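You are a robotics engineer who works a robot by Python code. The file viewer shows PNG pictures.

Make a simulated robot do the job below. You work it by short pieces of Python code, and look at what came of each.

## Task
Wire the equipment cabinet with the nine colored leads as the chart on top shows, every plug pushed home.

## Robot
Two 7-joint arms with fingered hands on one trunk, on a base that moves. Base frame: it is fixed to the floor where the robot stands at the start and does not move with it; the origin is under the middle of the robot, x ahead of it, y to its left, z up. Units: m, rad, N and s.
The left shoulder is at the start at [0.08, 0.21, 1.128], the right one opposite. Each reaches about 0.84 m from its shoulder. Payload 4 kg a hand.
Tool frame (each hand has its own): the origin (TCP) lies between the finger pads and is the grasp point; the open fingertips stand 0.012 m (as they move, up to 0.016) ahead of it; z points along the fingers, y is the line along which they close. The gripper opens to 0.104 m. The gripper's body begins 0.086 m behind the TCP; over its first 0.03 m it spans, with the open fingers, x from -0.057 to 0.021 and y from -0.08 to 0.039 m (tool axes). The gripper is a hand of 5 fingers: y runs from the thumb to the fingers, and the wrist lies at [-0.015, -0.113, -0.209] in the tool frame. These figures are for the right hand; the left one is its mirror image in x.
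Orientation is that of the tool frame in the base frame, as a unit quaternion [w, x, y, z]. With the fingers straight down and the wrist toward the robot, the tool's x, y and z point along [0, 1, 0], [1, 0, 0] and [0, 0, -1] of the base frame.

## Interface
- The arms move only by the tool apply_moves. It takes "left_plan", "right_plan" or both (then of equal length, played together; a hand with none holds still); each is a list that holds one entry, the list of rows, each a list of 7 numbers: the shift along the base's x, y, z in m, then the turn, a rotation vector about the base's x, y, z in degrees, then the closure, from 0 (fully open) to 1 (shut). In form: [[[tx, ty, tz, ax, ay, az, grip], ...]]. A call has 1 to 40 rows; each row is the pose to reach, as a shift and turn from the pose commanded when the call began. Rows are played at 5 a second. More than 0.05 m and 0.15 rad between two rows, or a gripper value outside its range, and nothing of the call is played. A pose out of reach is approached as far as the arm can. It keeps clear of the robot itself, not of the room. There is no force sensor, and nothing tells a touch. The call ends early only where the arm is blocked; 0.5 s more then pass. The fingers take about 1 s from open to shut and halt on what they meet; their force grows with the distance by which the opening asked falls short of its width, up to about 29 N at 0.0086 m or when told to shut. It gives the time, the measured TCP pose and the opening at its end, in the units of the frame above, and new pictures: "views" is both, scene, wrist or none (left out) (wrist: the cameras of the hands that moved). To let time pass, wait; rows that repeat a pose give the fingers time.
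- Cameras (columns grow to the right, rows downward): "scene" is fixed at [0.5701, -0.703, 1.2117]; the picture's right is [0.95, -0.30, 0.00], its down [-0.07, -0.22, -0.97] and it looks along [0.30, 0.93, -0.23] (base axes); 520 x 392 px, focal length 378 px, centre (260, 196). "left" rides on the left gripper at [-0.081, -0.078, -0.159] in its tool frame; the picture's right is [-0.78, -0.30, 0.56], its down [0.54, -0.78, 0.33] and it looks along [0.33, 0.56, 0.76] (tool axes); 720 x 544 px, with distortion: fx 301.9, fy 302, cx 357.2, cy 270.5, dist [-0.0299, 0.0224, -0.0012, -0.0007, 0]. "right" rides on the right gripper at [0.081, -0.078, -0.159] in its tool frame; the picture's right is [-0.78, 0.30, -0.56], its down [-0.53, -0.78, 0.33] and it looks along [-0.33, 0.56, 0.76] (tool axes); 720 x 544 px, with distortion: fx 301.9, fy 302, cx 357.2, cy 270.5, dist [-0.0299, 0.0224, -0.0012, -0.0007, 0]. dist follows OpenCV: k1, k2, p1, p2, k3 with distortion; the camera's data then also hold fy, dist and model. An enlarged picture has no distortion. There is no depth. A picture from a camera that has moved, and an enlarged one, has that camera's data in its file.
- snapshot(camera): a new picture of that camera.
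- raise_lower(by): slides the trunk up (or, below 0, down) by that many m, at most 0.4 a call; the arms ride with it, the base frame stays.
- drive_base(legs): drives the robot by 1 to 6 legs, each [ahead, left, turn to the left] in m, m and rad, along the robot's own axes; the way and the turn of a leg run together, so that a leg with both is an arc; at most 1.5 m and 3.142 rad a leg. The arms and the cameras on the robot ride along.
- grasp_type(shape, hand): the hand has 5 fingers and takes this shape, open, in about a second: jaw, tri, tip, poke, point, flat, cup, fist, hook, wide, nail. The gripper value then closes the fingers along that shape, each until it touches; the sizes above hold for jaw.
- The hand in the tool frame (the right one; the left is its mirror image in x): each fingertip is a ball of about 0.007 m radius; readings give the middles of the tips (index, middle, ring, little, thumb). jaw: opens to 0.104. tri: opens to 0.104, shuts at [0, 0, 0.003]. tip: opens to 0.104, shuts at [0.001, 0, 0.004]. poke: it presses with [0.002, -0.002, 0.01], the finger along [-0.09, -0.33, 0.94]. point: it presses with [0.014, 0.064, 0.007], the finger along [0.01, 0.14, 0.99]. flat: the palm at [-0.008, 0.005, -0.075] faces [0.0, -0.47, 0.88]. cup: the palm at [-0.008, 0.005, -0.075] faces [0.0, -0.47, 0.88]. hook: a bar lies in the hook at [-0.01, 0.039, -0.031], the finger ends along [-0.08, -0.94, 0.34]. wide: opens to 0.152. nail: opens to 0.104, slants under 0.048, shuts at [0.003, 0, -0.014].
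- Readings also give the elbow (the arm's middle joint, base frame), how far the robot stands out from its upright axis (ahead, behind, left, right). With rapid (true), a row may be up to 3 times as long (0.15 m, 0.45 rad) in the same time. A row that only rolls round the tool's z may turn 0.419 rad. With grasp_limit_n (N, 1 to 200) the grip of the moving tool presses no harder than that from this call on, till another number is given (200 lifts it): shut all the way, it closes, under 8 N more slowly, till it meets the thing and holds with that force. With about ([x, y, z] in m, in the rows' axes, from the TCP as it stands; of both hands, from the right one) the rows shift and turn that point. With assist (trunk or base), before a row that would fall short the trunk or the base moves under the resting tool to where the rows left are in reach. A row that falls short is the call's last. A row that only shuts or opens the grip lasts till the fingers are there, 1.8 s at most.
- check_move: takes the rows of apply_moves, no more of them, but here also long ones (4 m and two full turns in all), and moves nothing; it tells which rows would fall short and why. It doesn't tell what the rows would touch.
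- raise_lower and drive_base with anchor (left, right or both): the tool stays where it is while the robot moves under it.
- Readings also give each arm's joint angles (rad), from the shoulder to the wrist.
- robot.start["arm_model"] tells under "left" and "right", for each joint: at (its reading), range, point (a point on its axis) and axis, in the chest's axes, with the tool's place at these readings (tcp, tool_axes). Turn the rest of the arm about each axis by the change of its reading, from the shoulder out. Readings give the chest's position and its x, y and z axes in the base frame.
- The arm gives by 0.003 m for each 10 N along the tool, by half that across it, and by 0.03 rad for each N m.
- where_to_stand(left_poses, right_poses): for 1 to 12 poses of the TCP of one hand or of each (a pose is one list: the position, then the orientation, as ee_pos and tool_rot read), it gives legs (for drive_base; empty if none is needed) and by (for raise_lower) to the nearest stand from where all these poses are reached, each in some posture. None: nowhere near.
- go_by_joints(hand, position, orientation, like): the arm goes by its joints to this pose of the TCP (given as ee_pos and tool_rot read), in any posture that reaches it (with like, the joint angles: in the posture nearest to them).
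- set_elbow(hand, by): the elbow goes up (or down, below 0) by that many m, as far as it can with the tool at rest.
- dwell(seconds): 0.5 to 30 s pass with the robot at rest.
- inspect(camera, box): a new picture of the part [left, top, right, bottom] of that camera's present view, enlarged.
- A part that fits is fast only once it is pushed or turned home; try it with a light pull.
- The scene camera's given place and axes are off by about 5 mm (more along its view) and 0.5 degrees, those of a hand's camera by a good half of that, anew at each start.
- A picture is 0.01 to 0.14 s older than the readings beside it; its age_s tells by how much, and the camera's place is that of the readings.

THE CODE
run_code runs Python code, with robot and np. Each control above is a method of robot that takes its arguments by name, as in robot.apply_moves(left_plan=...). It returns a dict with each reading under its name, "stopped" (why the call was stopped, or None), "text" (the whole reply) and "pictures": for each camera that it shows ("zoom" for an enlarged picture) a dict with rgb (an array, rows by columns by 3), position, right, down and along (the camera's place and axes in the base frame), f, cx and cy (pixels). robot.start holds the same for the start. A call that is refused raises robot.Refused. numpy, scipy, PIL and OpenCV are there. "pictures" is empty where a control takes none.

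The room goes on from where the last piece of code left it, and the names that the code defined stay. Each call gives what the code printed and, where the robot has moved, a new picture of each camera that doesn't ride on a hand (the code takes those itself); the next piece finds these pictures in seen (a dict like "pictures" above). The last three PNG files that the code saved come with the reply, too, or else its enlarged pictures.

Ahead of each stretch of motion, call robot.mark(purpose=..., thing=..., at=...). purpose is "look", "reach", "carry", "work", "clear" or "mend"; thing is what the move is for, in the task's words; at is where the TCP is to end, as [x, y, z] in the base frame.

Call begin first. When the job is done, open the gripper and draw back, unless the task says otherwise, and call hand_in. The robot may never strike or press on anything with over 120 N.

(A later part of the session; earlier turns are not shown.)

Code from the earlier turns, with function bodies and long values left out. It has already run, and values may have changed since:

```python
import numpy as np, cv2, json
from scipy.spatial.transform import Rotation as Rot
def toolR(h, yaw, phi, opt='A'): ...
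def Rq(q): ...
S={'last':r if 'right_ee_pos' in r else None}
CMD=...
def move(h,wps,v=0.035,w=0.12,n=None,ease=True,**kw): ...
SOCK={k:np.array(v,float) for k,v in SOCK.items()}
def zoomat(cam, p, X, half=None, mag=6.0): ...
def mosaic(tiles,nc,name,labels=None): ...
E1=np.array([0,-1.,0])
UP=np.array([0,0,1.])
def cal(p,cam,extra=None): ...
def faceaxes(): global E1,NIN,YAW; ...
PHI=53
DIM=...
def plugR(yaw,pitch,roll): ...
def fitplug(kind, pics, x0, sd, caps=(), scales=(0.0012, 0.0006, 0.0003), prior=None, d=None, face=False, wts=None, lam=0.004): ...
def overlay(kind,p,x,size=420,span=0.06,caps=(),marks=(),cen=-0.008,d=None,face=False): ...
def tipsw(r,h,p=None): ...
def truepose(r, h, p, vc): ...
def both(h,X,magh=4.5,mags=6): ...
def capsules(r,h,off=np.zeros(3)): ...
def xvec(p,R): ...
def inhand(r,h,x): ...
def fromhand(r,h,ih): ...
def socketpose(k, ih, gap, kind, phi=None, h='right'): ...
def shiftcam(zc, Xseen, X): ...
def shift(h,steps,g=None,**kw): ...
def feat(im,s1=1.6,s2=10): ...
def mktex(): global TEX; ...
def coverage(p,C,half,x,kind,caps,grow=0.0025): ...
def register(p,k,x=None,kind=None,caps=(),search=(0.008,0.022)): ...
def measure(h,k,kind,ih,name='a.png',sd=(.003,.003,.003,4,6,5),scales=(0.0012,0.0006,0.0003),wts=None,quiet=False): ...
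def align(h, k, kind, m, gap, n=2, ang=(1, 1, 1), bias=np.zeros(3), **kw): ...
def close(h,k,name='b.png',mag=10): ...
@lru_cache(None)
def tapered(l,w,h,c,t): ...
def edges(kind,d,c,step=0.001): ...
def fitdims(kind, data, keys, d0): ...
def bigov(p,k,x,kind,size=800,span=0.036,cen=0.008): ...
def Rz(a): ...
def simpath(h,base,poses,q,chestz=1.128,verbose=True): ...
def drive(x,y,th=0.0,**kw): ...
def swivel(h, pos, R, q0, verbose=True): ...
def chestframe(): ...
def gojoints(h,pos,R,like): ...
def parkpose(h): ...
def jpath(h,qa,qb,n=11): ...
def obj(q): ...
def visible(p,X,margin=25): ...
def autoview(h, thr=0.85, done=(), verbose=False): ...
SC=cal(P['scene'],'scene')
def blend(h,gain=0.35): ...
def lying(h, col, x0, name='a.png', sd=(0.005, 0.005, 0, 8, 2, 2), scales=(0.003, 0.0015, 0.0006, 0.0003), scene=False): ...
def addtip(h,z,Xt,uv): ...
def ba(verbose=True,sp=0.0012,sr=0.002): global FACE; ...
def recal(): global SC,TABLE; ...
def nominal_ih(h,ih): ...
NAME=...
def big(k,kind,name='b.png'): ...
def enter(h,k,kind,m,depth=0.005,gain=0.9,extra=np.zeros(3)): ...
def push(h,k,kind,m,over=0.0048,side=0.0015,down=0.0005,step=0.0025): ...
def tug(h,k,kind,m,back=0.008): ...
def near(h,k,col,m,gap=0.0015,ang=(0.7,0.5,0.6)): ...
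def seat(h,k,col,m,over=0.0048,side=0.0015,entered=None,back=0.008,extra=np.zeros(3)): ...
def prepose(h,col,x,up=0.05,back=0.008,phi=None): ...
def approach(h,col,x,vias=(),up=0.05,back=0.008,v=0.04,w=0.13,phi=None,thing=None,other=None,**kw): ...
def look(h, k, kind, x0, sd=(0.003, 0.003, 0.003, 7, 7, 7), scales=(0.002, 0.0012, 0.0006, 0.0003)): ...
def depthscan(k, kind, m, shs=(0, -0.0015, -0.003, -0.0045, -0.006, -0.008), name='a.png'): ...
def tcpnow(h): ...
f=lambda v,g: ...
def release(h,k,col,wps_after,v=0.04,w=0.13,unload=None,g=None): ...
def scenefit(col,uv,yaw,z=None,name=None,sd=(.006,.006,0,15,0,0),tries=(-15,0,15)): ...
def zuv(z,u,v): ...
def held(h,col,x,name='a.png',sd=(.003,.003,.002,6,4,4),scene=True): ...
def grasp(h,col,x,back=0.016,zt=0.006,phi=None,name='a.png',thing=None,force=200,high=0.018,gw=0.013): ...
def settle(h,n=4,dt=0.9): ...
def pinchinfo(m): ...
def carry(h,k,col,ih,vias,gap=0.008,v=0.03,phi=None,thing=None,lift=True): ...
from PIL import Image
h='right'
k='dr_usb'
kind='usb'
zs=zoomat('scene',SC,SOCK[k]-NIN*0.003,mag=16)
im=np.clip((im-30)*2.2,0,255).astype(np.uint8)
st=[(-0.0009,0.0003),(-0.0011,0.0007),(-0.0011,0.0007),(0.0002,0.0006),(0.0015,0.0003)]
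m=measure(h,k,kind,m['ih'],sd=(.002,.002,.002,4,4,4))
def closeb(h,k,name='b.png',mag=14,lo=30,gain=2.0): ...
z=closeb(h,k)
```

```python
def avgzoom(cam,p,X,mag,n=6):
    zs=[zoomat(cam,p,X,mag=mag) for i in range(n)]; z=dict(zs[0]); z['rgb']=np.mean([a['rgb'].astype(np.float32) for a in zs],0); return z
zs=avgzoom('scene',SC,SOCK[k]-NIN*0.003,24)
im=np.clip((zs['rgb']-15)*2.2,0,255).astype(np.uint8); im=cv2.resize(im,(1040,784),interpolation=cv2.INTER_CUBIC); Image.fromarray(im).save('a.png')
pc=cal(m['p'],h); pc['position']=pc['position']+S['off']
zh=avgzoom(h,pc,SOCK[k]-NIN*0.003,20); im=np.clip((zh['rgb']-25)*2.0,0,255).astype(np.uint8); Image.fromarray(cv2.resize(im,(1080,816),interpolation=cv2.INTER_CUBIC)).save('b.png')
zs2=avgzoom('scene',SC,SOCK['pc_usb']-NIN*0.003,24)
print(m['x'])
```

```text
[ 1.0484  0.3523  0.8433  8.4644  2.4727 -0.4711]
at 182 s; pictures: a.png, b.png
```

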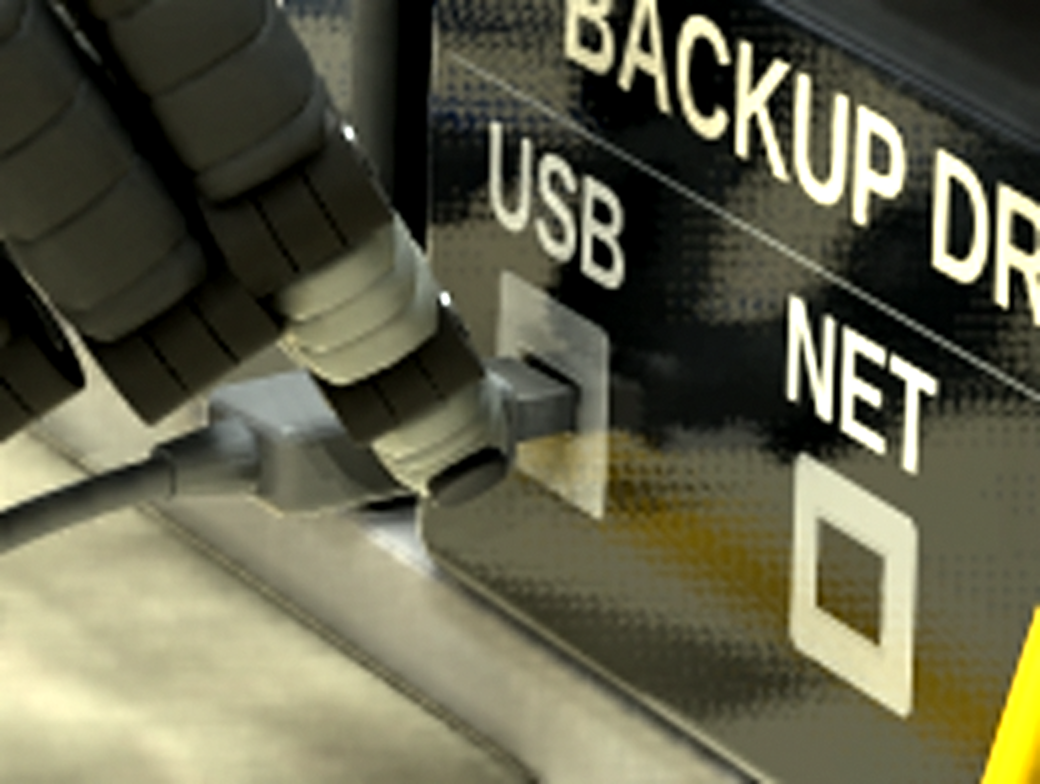

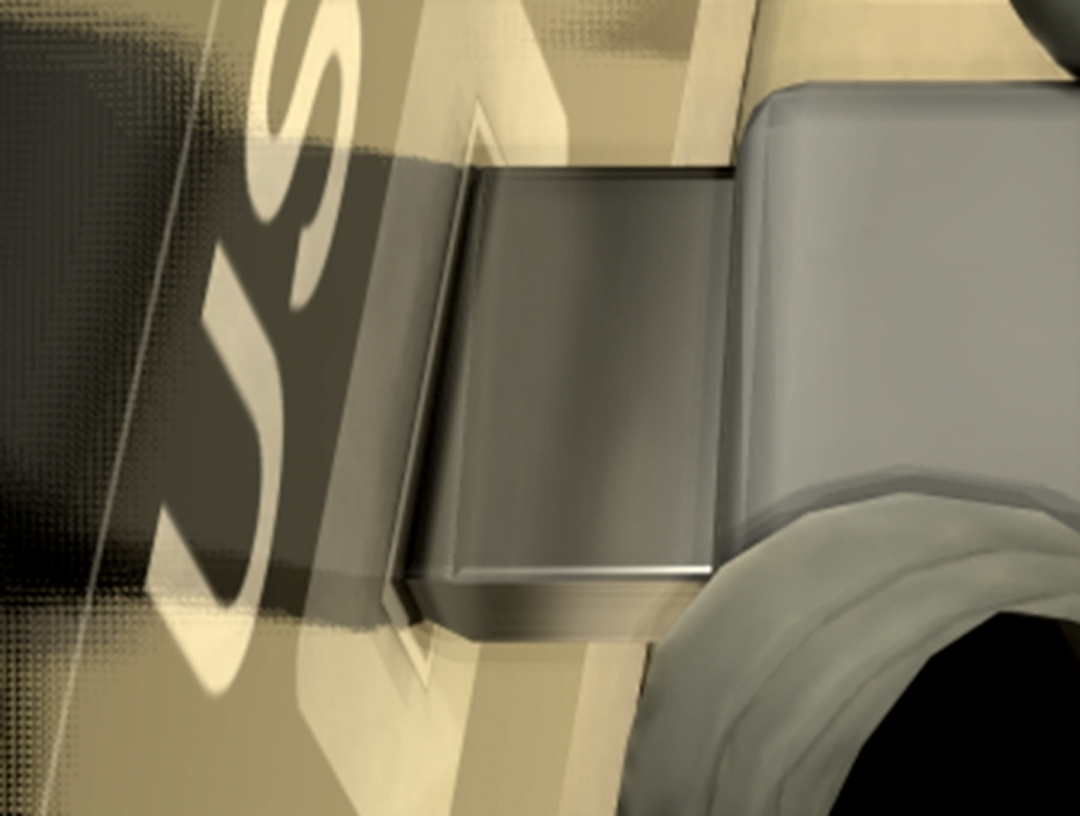

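```python
def avgcal(cam,p,X,mag,n=5):
    z=avgzoom(cam,p,X,mag,n); z['rgb']=np.clip(z['rgb']+0.5,0,255).astype(np.uint8); return cal(z,cam)
zs6=avgcal('scene',SC,m['x'][:3]-0.01*NIN,6)
zh4=avgcal(h,pc,m['x'][:3]-0.008*NIN,6); zh4['position']=zh4['position']+S['off']
res=[]
for ro in(-6,-3,0,3,6,9):
    x0=m['x'].copy(); x0[5]=ro
    x,sc=fitplug(kind,[zh4,zs6],x0,(.002,.002,.002,4,4,0),m['caps'],face=True,scales=(0.0005,0.00025),lam=0.001)
    _,s1=fitplug(kind,[zh4],x,(.00001,0,0,0,0,0),m['caps'],face=True,scales=(0.00025,),lam=0.001)
    _,s2=fitplug(kind,[zs6],x,(.00001,0,0,0,0,0),m['caps'],face=True,scales=(0.00025,),lam=0.001)
    res.append(x); print(ro,x,'%.3f %.3f %.3f'%(sc,s1,s2))
mosaic([overlay(kind,zs6,res[i],size=600,span=0.045,caps=m['caps'],cen=-0.014,face=True) for i in(1,2,3,4)],2,'a.png')
mosaic([overlay(kind,zh4,res[i],size=600,span=0.045,caps=m['caps'],cen=-0.011,face=True) for i in(1,2,3,4)],2,'b.png')
```

```text
-6 [ 1.0485  0.3521  0.8431  8.0353  1.6133 -6.    ] 1.407 0.797 0.605
-3 [ 1.0489  0.3522  0.843   8.0007  1.8237 -3.    ] 1.406 0.784 0.634
0 [1.0489 0.3523 0.8433 8.2572 2.3973 0.    ] 1.419 0.784 0.634
3 [1.0488 0.3524 0.8434 8.1965 2.5675 3.    ] 1.396 0.785 0.610
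6 [1.0488 0.3525 0.8437 8.1591 2.7259 6.    ] 1.365 0.785 0.576
9 [1.0488 0.3526 0.844  8.3397 3.1409 9.    ] 1.341 0.782 0.559
at 182 s; pictures: a.png, b.png
```

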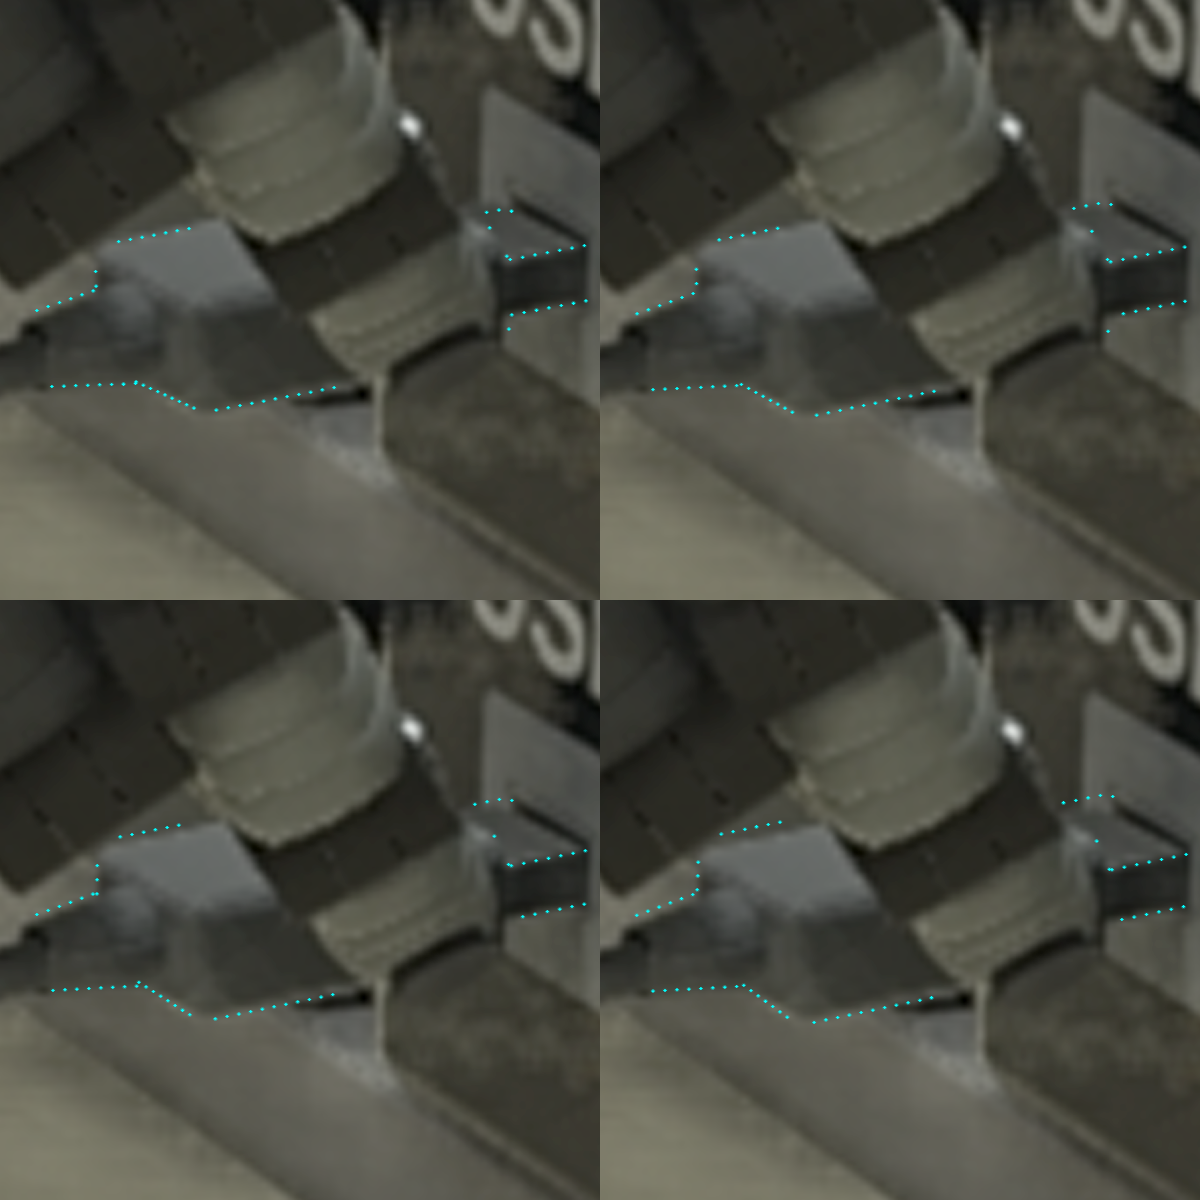

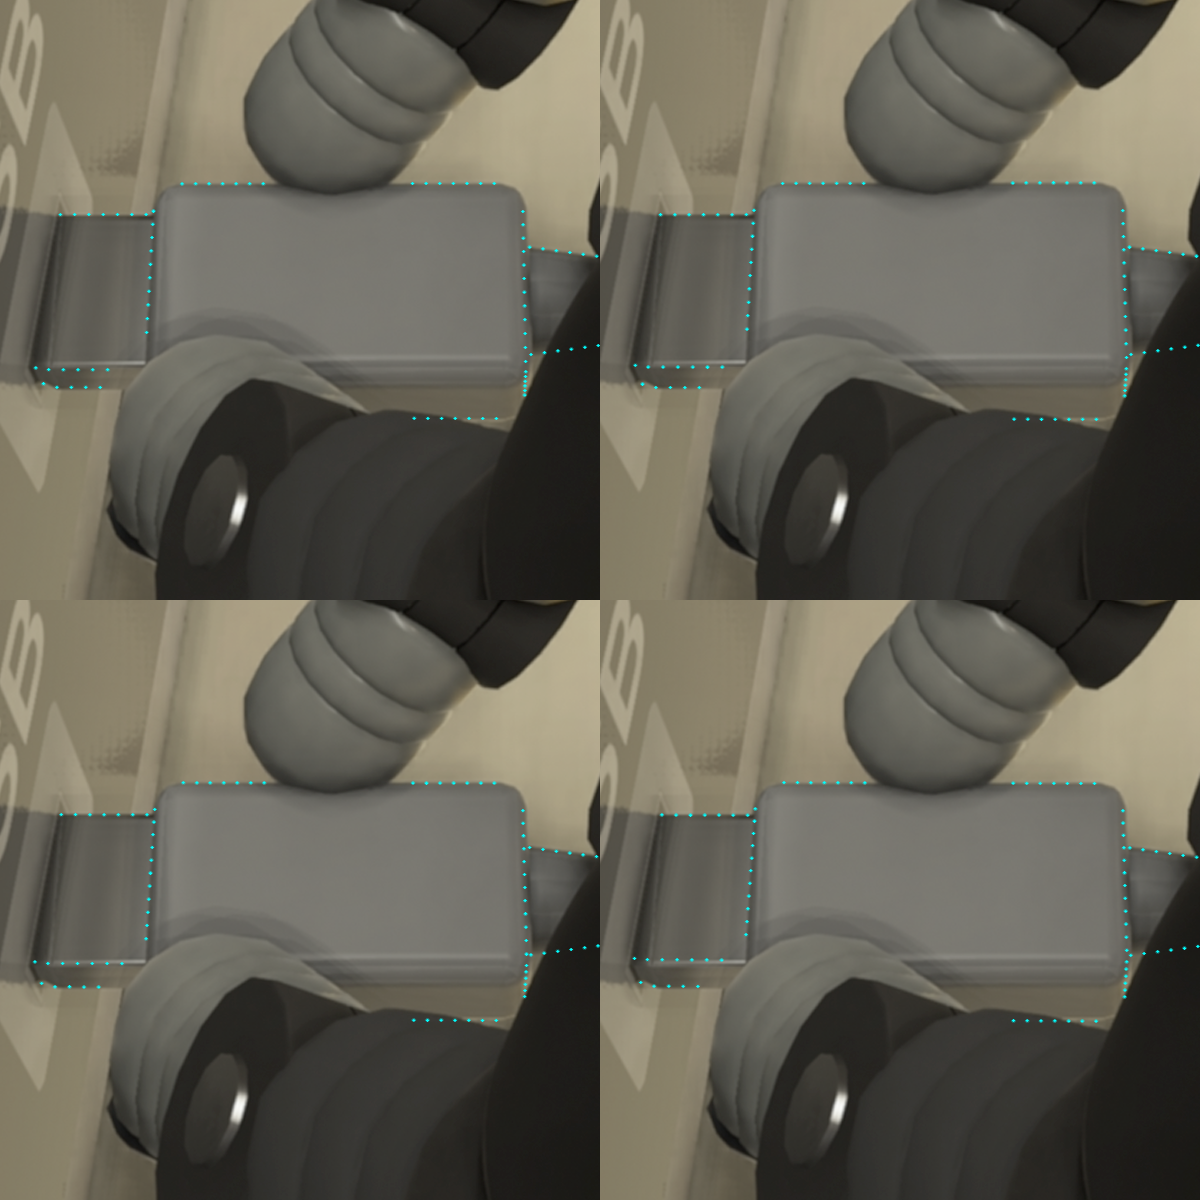

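```python
xh=res[2].copy(); xh[5]=-1
Rr=plugR(*xh[3:]); tipn=xh[:3]+Rr[:,0]*DIM[kind]['l']
tgt=SOCK['pc_usb']-NIN*0.003+UP*0.0132
d=tgt-tipn; d+=E1*(-0.001); print(d)
lat=d@E1
st=[-NIN*0.002,-NIN*0.005+UP*0.001,-NIN*0.007+UP*0.009+E1*lat*0.12,-NIN*0.007+UP*0.015+E1*lat*0.42,-NIN*0.007+UP*0.016+E1*lat*0.75,-NIN*0.0055+UP*0.015+E1*lat*0.95,d]
robot.mark(purpose='mend',thing='gray lead plug: seat it deeper in the pinch',at=[float(a) for a in CMD[h]['p']+d])
r=shift(h,st); settle(h)
m=measure(h,'pc_usb',kind,m['ih'],sd=(.002,.002,.002,5,5,4)); pinchinfo(m); z=closeb(h,'pc_usb',mag=6,lo=10,gain=1.4)
```

```text
[-0.0079  0.0774  0.0131]
right t 183.5 stopped None pos [1.0305 0.4268 0.8635] pos-cmd mm [-0.9 -2.3 -0. ] rot deg [ 0.07 -0.06  0.23] w 0.0164
   tips [0.0011, 0.0133, 0.0038] [0.0026, -0.0146, 0.0016] q [-0.723, 1.199, 0.852, 0.546, -1.62, -1.415, 2.41] elbow [0.6156, 0.4497, 1.0086] chest [0.3436, 0.4553, 1.1292]
   > right joints allow a turn about the tool's z of: [0.698, -5.236]
reg 0.61 shift [-0.3  0.  -0.1] fit 1.43 tip-socket mm: in -0.8 right 1.3 up 13.6 | shoulder in -10.4 | yaw 2.9 pitch 5.0 roll 2.4 | vs expected [ 0.9 -0.8 -0.1]
  pinch in plug axes [-10.1  -0.3   6.8]
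at 183 s; pictures: scene, a.png, b.png
```

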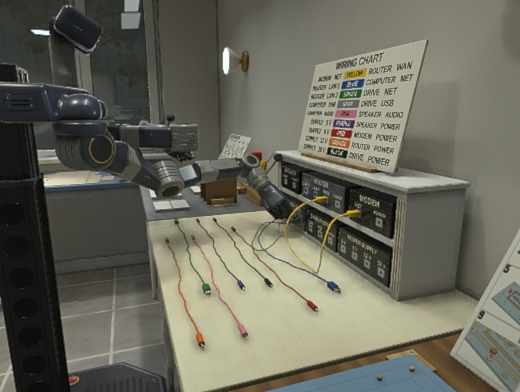

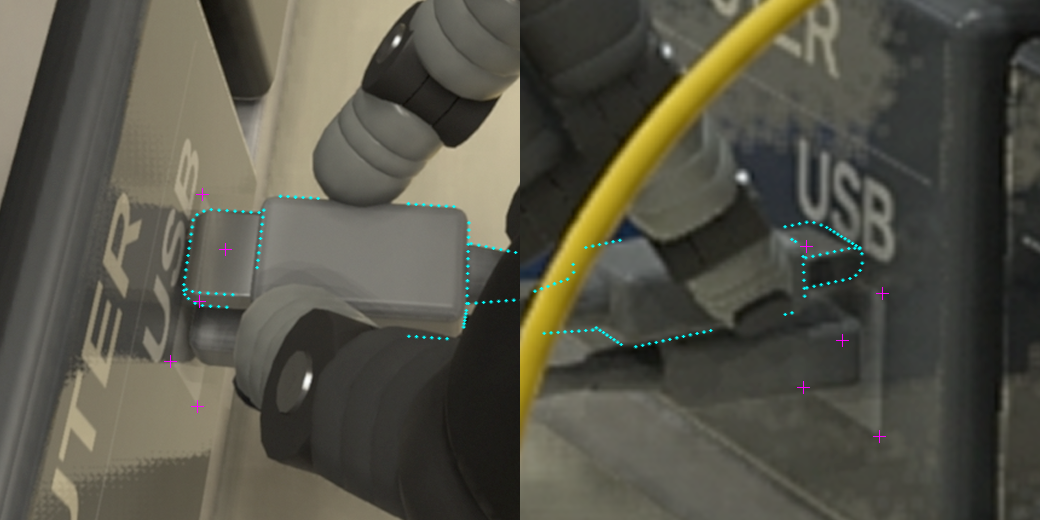

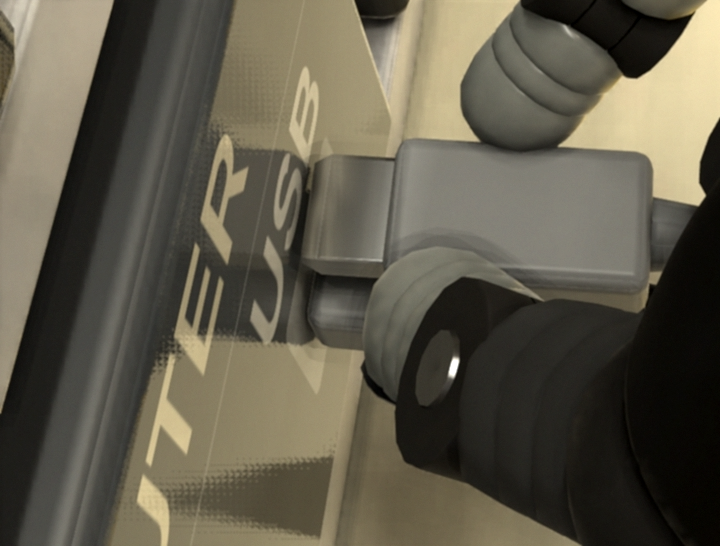

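```python
st=[-E1*0.0015-NIN*0.0015-UP*0.0015]+[-E1*(0.0015+0.0002*i)-NIN*(0.0015+0.0003*i)-UP*(0.0015+0.00215*i) for i in range(1,5)]
r=shift(h,st); settle(h)
ih=(m['ih'][0]+Rq(r[h+'_tool_rot']).T@(UP*0.0055),m['ih'][1])
m=measure(h,'pc_usb',kind,ih,sd=(.003,.003,.003,5,5,4),scales=(0.002,0.0012,0.0006,0.0003)); pinchinfo(m); z=closeb(h,'pc_usb',mag=6,lo=10,gain=1.4)
```

```text
right t 185.0 stopped None pos [1.0275 0.4302 0.8544] pos-cmd mm [-1.1 -1.1  1. ] rot deg [ 0.02 -0.17  0.34] w 0.0163
   tips [0.0011, 0.0133, 0.0038] [0.0023, -0.0146, 0.0029] q [-0.731, 1.182, 0.848, 0.548, -1.614, -1.41, 2.426] elbow [0.6154, 0.4528, 1.0016] chest [0.3432, 0.4554, 1.1292]
   > right joints allow a turn about the tool's z of: [0.698, -5.236]
reg 0.68 shift [-1.2 -1.5  0.2] fit 1.38 tip-socket mm: in -4.2 right -2.3 up 11.2 | shoulder in -13.7 | yaw 3.1 pitch 9.3 roll 4.9 | vs expected [ 0.2  0.3 -0.8]
  pinch in plug axes [-10.4  -0.6   2.2]
at 185 s; pictures: scene, a.png, b.png
```

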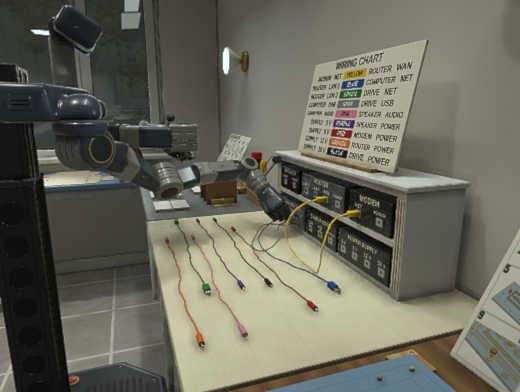

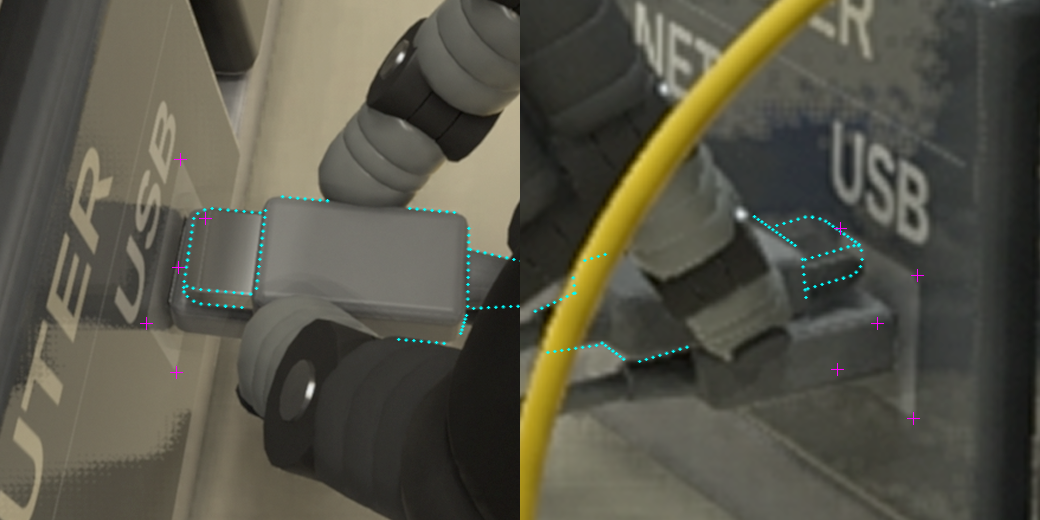

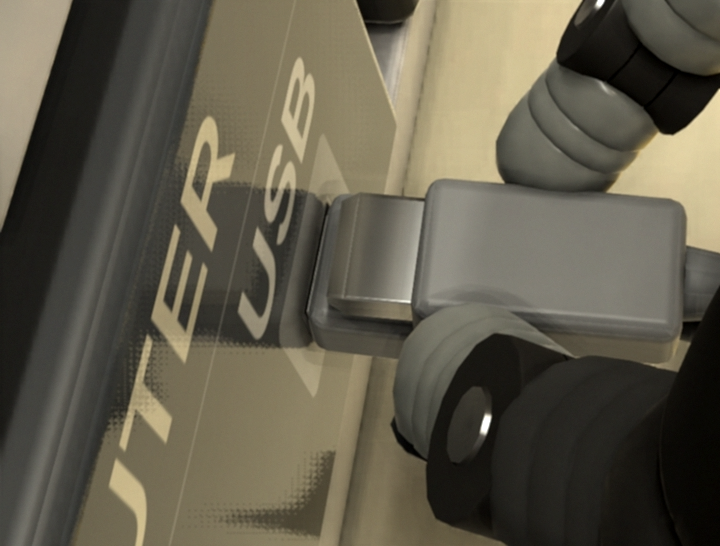

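```python
r=shift(h,[-UP*0.001+E1*0.0005,-UP*0.002+E1*0.001]); 
r=shift(h,[np.zeros(3),UP*0.001,UP*0.005,UP*0.009-NIN*0.002],grasp_limit_n=200); settle(h)
ih=(m['ih'][0]+Rq(r[h+'_tool_rot']).T@(UP*0.001),m['ih'][1])
m=measure(h,'pc_usb',kind,ih,sd=(.003,.003,.003,7,7,5),scales=(0.002,0.0012,0.0006,0.0003)); pinchinfo(m); z=closeb(h,'pc_usb',mag=6,lo=10,gain=1.4)
```

```text
right t 185.6 stopped None pos [1.0287 0.4289 0.8531] pos-cmd mm [ 0.  -1.4  1.7] rot deg [ 0.02 -0.17  0.34] w 0.0158
   tips [0.0009, 0.0116, 0.0043] [0.0023, -0.0146, 0.0029] q [-0.73, 1.18, 0.848, 0.546, -1.614, -1.407, 2.428] elbow [0.6171, 0.4522, 1.0042] chest [0.3432, 0.4556, 1.1299]
   > right joints allow a turn about the tool's z of: [0.698, -5.236]
right t 186.9 stopped None pos [1.0242 0.4288 0.8628] pos-cmd mm [-2.5 -1.4  2.4] rot deg [0.08 0.04 0.23] w 0.0128
   tips [0.0009, 0.0116, 0.0043] [0.003, -0.0128, 0.0029] q [-0.75, 1.189, 0.883, 0.581, -1.641, -1.408, 2.402] elbow [0.6058, 0.4577, 1.0066] chest [0.3431, 0.4554, 1.1305]
   > right joints allow a turn about the tool's z of: [0.698, -5.236]
reg 0.64 shift [-0.7 -0.6  0. ] fit 1.22 tip-socket mm: in -6.6 right 1.6 up 17.8 | shoulder in -15.9 | yaw 4.6 pitch 12.9 roll 6.5 | vs expected [ 0.1 -3.3 -1.1]
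  pinch in plug axes [-9.6  2.9  2.8]
at 187 s; pictures: scene, a.png, b.png
```

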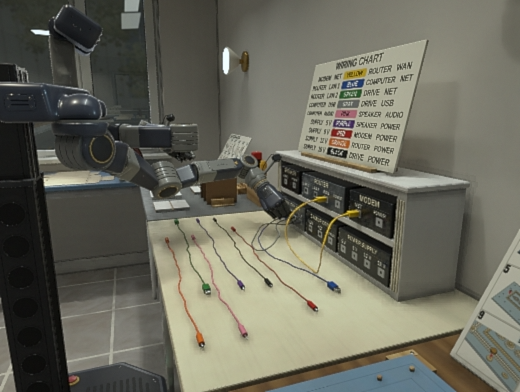

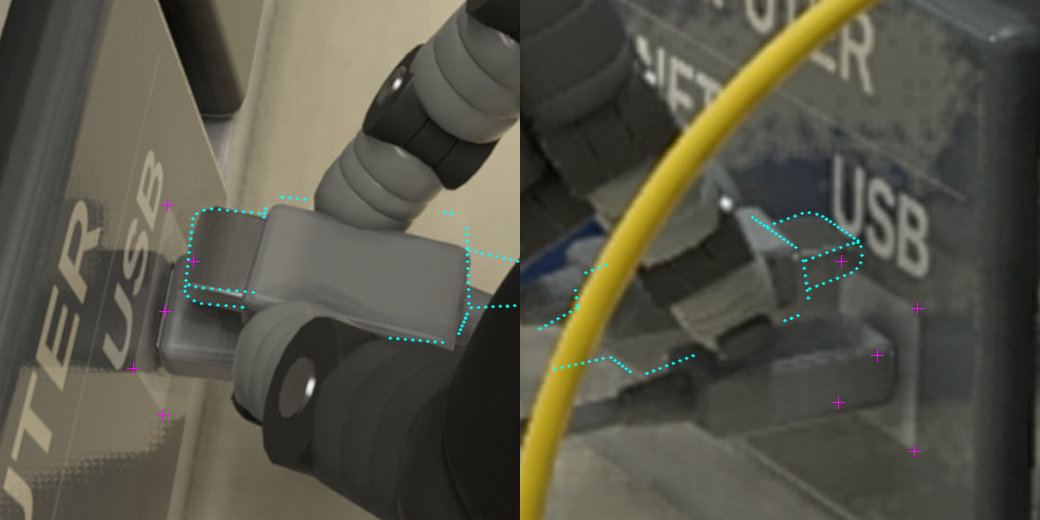

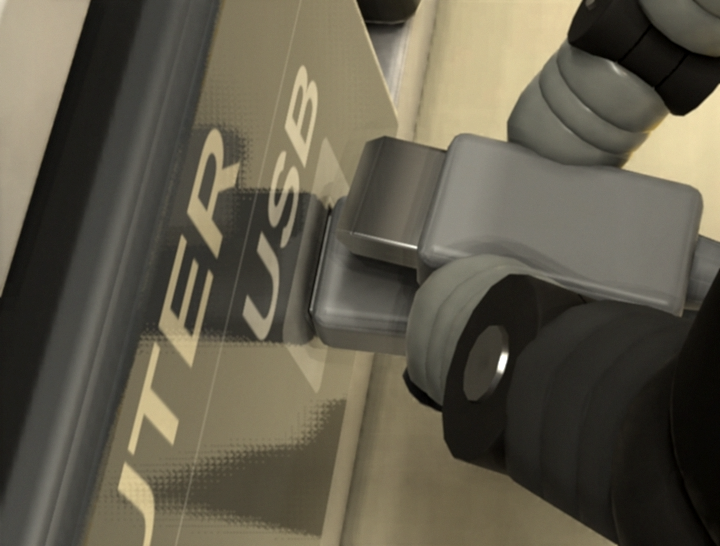

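```python
best=[]
for yw in(-8,-4):
  for pt in(8,14):
    x0=m['x'].copy(); x0[3]=YAW+yw; x0[4]=pt; x0[5]=2; x0[1]+=0.001
    best.append(fitplug(kind,[m['zh'],m['zs']],x0,(.003,.003,.003,6,6,6),m['caps'],face=True,scales=(0.001,0.0005,0.0003),lam=0.002))
for x,sc in best: print(x,sc)
x=max(best,key=lambda a:a[1])[0]; m['x']=x; xx=x.copy(); xx[:3]-=S['off']; m['ih']=inhand(S['last'],h,xx); pinchinfo(m)
mosaic([overlay(kind,z,x,size=560,span=0.07,caps=m['caps'],cen=-0.005,face=True) for z in(m['zh'],m['zs'])],2,'a.png')
print(Rot.from_matrix(CMD[h]['R']@toolR(h,YAW,PHI).T).as_rotvec(degrees=True))
```

```text
[ 1.0377  0.4283  0.8599 -3.9871  7.8393  2.5632] 1.4197172617522054
[ 1.0377  0.4277  0.8586 -0.1603 16.7844  9.007 ] 1.321767205771825
[ 1.0377  0.4283  0.8599 -3.98    7.7989  2.5388] 1.4189575825074574
[ 1.0376  0.4278  0.8586  0.2584 17.4372  4.838 ] 1.3315943791146891
  pinch in plug axes [-10.2  -0.1   1.3]
[  3.282   -2.2524 -10.7867]
at 187 s; pictures: a.png
```

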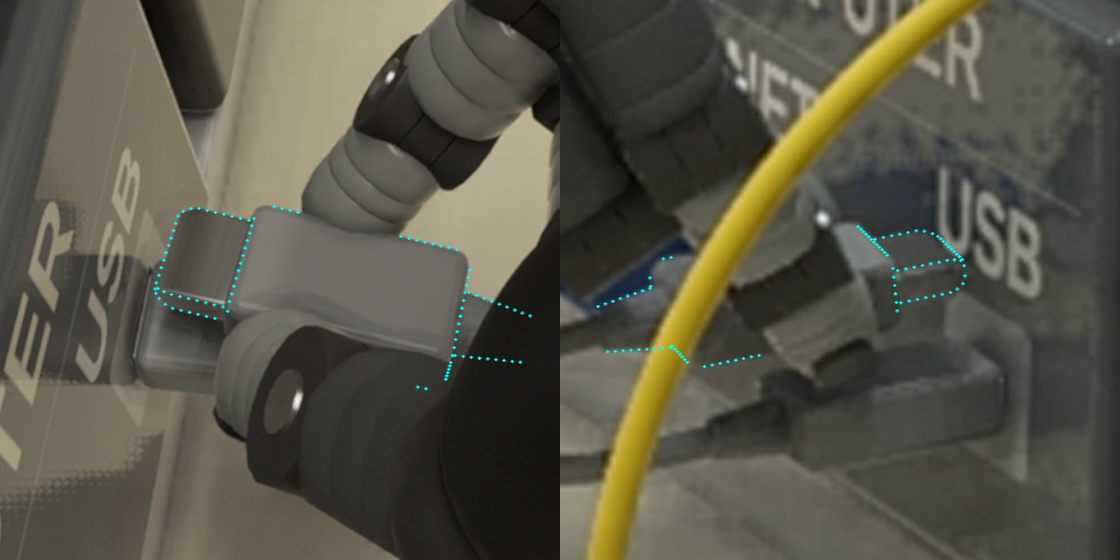

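```python
def aim(h,k,kind,m,gap,ang=(1,1,1),bias=np.zeros(3)):
    # commanded tool pose that puts the held plug on the axis of socket k
    x=m['x']; R=plugR(*x[3:]); tip=x[:3]+R[:,0]*DIM[kind]['l']; roll=x[5]*(1-ang[2]) if kind in('net','usb') else x[5]
    dR=plugR(x[3]+(YAW-x[3])*ang[0],x[4]*(1-ang[1]),roll)@R.T
    T=np.array(S['last'][h+'_ee_pos'])+S['off']; T2=SOCK[k]-NIN*gap+bias+dR@(T-tip)
    return CMD[h]['p']+T2-T,dR@CMD[h]['R'],dR
Tp,Rp,dR=aim(h,k,kind,m,0.003,ang=(1,0.8,0.8))
c=CMD[h]; Rm=Rot.from_rotvec(0.5*Rot.from_matrix(dR).as_rotvec()).as_matrix()@c['R']
mid=(c['p']+Tp)/2-NIN*0.003; mid[2]=c['p'][2]-0.002
robot.mark(purpose='carry',thing='gray lead plug to '+NAME[k],at=[float(a) for a in Tp])
r=move(h,[(mid,Rm,1),(Tp,Rp,1)],v=0.02); settle(h)
m=measure(h,k,kind,m['ih'],sd=(.003,.003,.003,4,5,4)); pinchinfo(m); big(k,kind)
```

```text
right t 188.5 stopped None pos [1.0314 0.3519 0.8468] pos-cmd mm [-2.2 -1.5  1.4] rot deg [ 0.08 -0.13 -0.17] w 0.0133
   tips [0.0009, 0.0116, 0.0043] [0.003, -0.0128, 0.0029] q [-0.716, 1.107, 0.956, 0.82, -1.573, -1.283, 2.025] elbow [0.6076, 0.4445, 0.9797] chest [0.3442, 0.4555, 1.1267]
   > right joints allow a turn about the tool's z of: [1.047, -4.887]
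reg 0.66 shift [-0.6 -1.7  0.6] fit 1.44 tip-socket mm: in -2.4 right 0.2 up 0.2 | shoulder in -12.0 | yaw 0.2 pitch 1.0 roll -0.0 | vs expected [0.2 0.1 0.1]
  pinch in plug axes [-10.4  -0.1   1.1]
at 188 s; pictures: scene, a.png, b.png
```

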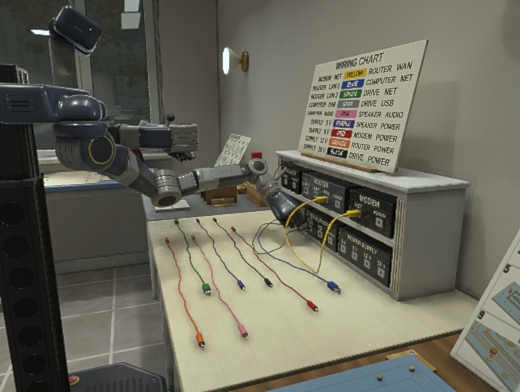

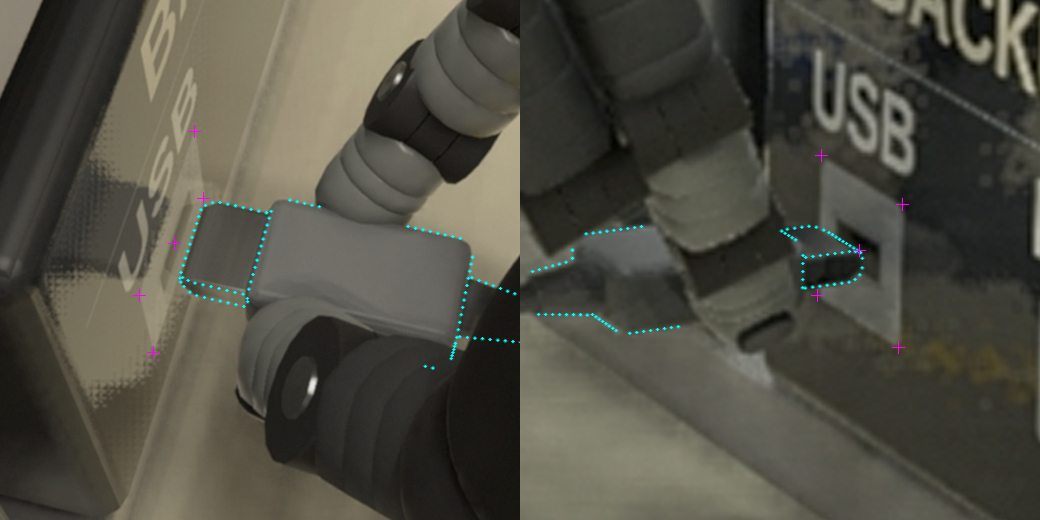

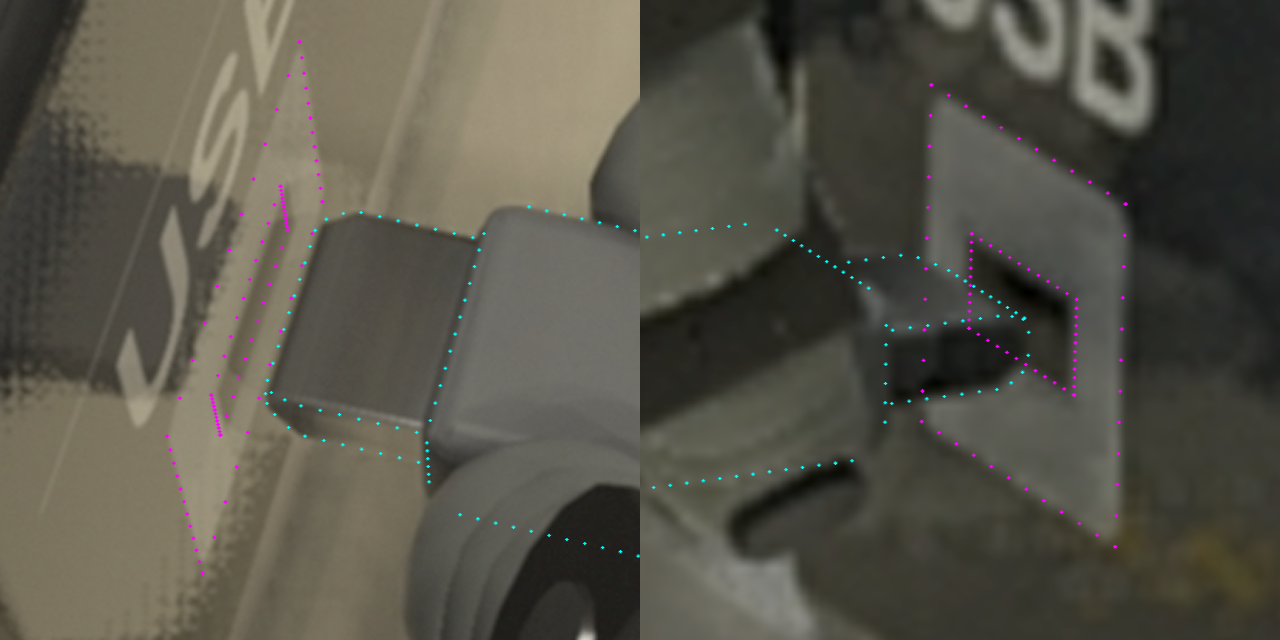

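```python
def rollscan(h,k,kind,m,ros=(-12,-8,-4,0,4),show=(0,1,2,3)):
    pc=cal(m['p'],h); pc['position']=pc['position']+S['off']
    zs6=avgcal('scene',SC,m['x'][:3]-0.01*NIN,6,n=3); zh4=avgcal(h,pc,m['x'][:3]-0.008*NIN,6,n=3); zh4['position']=zh4['position']+S['off']; res=[]
    for ro in ros:
        x0=m['x'].copy(); x0[5]=ro
        x,sc=fitplug(kind,[zh4,zs6],x0,(.002,.002,.002,4,4,0),m['caps'],face=True,scales=(0.0005,0.00025),lam=0.001)
        s=[fitplug(kind,[z],x,(.00001,0,0,0,0,0),m['caps'],face=True,scales=(0.00025,),lam=0.001)[1] for z in(zh4,zs6)]
        d=x[:3]+plugR(*x[3:])[:,0]*DIM[kind]['l']-SOCK[k]
        res.append(x); print(ro,x,'%.3f %.3f %.3f'%(sc,*s),'tip in %.1f right %.1f up %.1f'%(d@NIN*1e3,d@E1*1e3,d[2]*1e3))
    mosaic([overlay(kind,zs6,res[i],size=600,span=0.05,caps=m['caps'],cen=-0.011,face=True) for i in show],2,'a.png')
    mosaic([overlay(kind,zh4,res[i],size=600,span=0.03,caps=m['caps'],cen=0.0,face=True) for i in show],2,'b.png')
    return res
res=rollscan(h,k,kind,m)
z=closeb(h,k,'c.png',mag=12,lo=20,gain=1.8)
```

```text
-12 [  1.045    0.3523   0.8427   2.6127   0.278  -12.    ] 1.345 0.797 0.548 tip in -2.3 right 0.6 up -0.8
-8 [ 1.045   0.3525  0.8431  2.4941  0.1935 -8.    ] 1.388 0.810 0.578 tip in -2.4 right 0.4 up -0.4
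-4 [ 1.045   0.3526  0.8433  2.3953  0.4786 -4.    ] 1.440 0.822 0.628 tip in -2.4 right 0.4 up -0.2
0 [1.045  0.3527 0.8435 2.6469 0.9699 0.    ] 1.462 0.819 0.644 tip in -2.4 right 0.2 up 0.1
4 [1.0449 0.3528 0.8438 2.8592 1.4792 4.    ] 1.429 0.808 0.628 tip in -2.4 right 0.1 up 0.4
at 188 s; pictures: a.png, b.png, c.png
```

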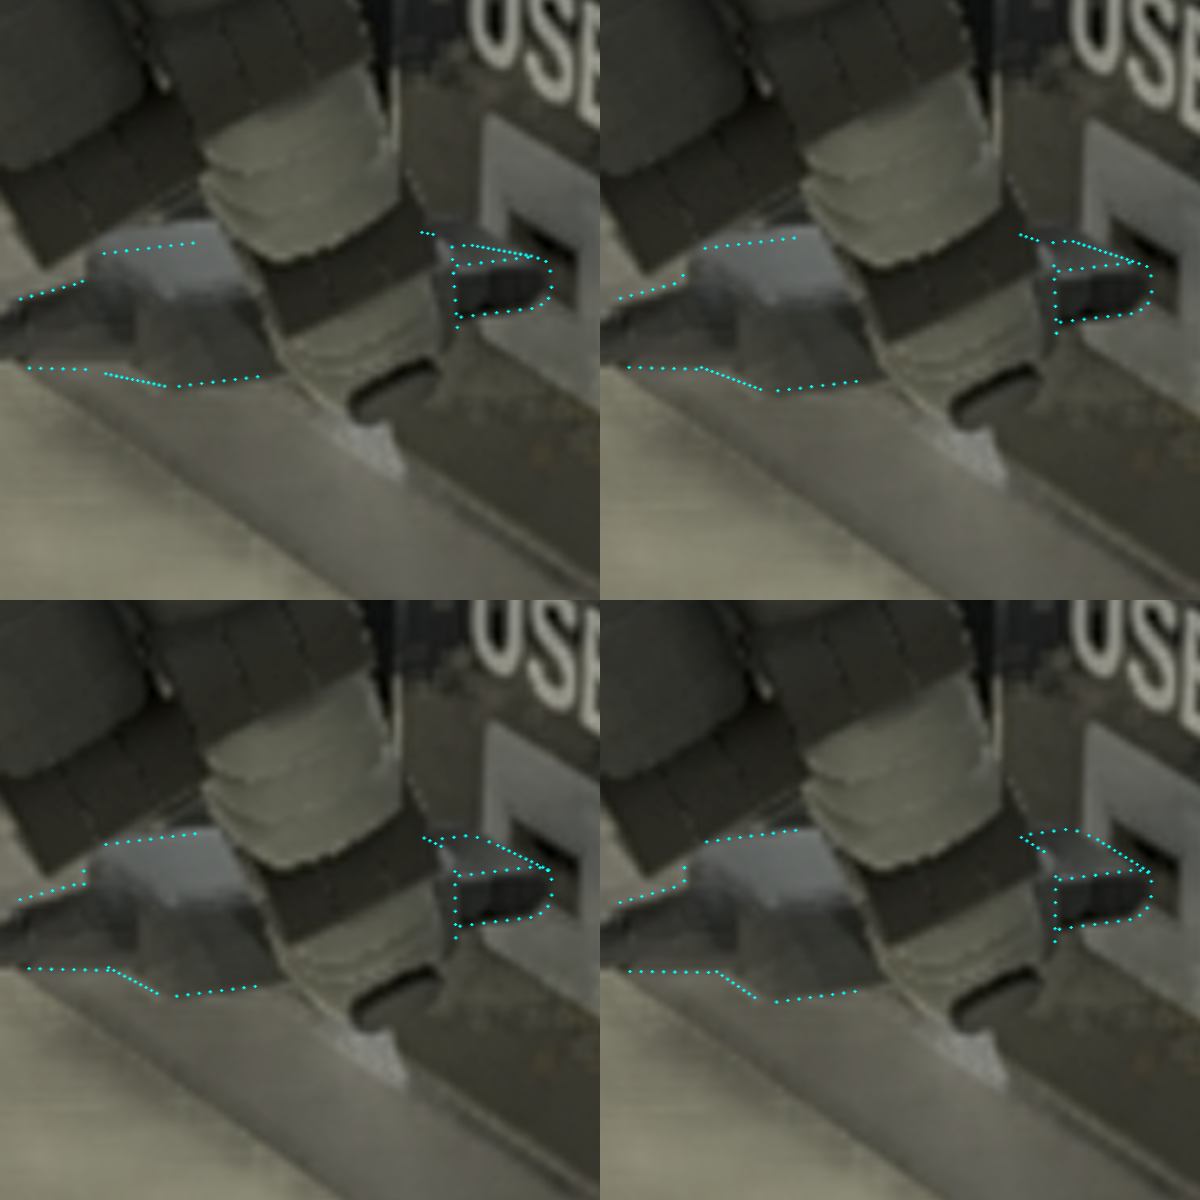

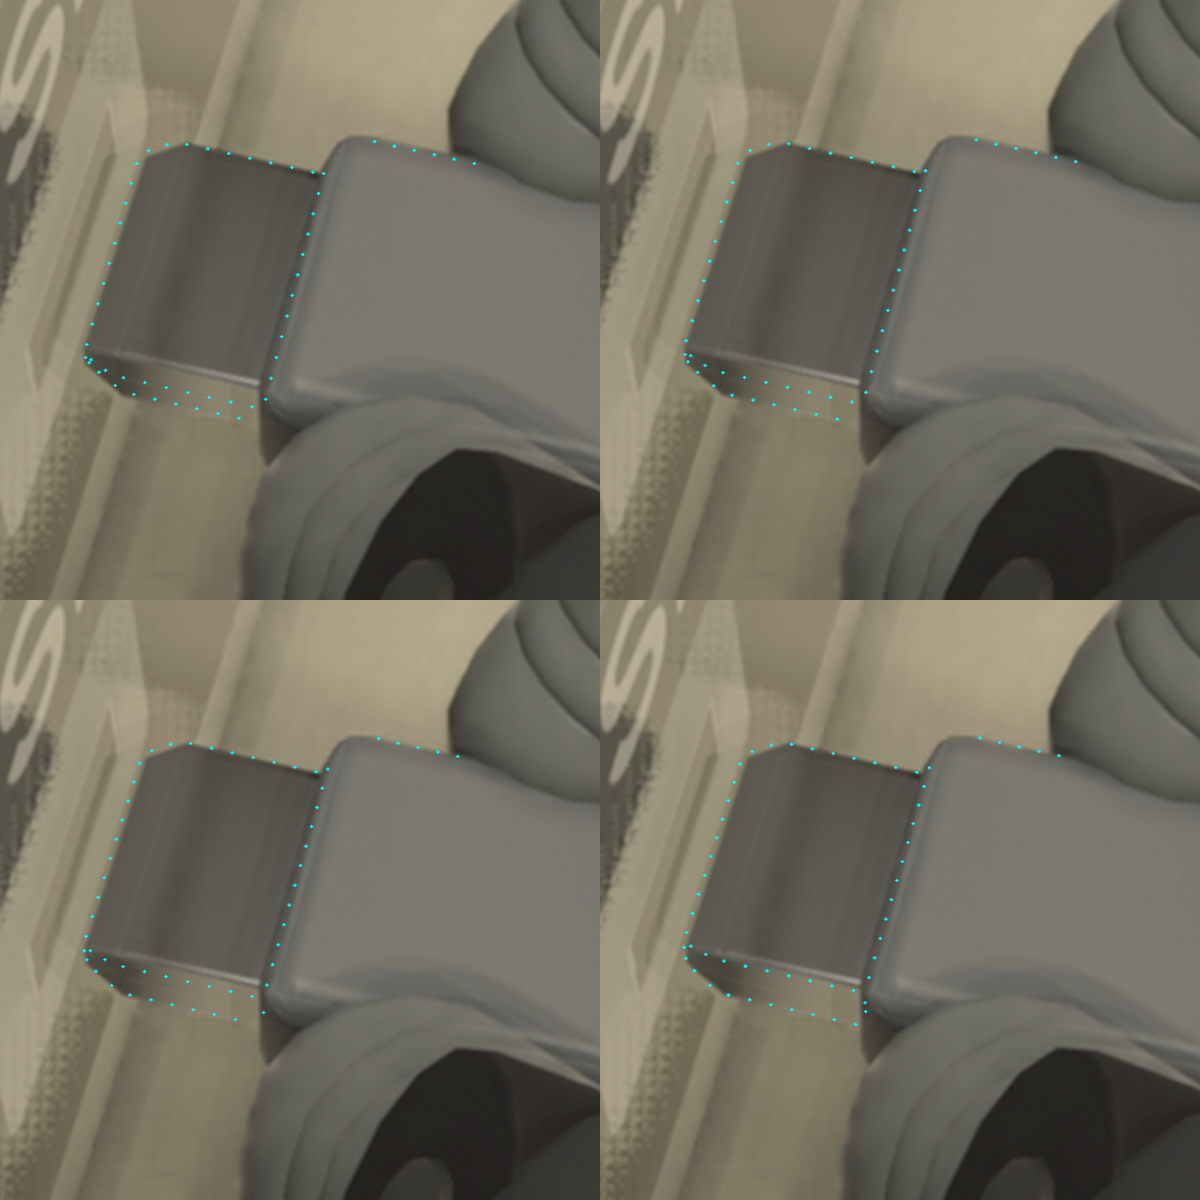

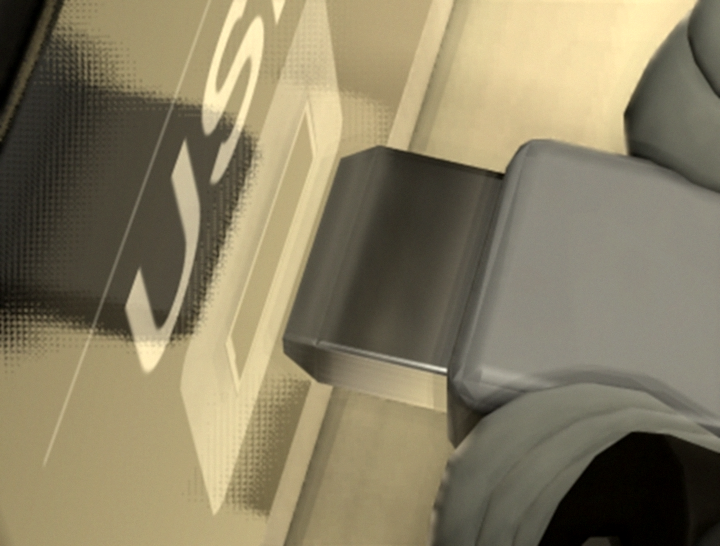

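```python
robot.mark(purpose='work',thing='gray lead plug into '+NAME[k],at=[float(a) for a in CMD[h]['p']+NIN*0.012])
m=enter(h,k,kind,m,depth=0.006,gain=0.5); pinchinfo(m); z=closeb(h,k,mag=10,lo=20,gain=1.8)
```

```text
right t 189.7 stopped None pos [1.0399 0.3513 0.8464] pos-cmd mm [-2.1 -2.6  1.1] rot deg [ 0.11  0.01 -0.27] w 0.0133
   tips [0.0013, 0.0118, 0.0031] [-0.0007, -0.0123, 0.0019] q [-0.681, 1.126, 0.944, 0.759, -1.58, -1.283, 2.053] elbow [0.6185, 0.4394, 0.9864] chest [0.3418, 0.4556, 1.1276]
   > right joints allow a turn about the tool's z of: [0.873, -4.538]
reg 0.49 shift [-1.1 -1.6  0.4] fit 1.24 tip-socket mm: in 4.1 right -0.2 up 0.4 | shoulder in -5.5 | yaw 2.9 pitch 4.8 roll -1.2 | vs expected [-0.6  0.6  0.4]
  pinch in plug axes [-11.8  -0.4   1.6]
at 190 s; pictures: scene, a.png, b.png
```

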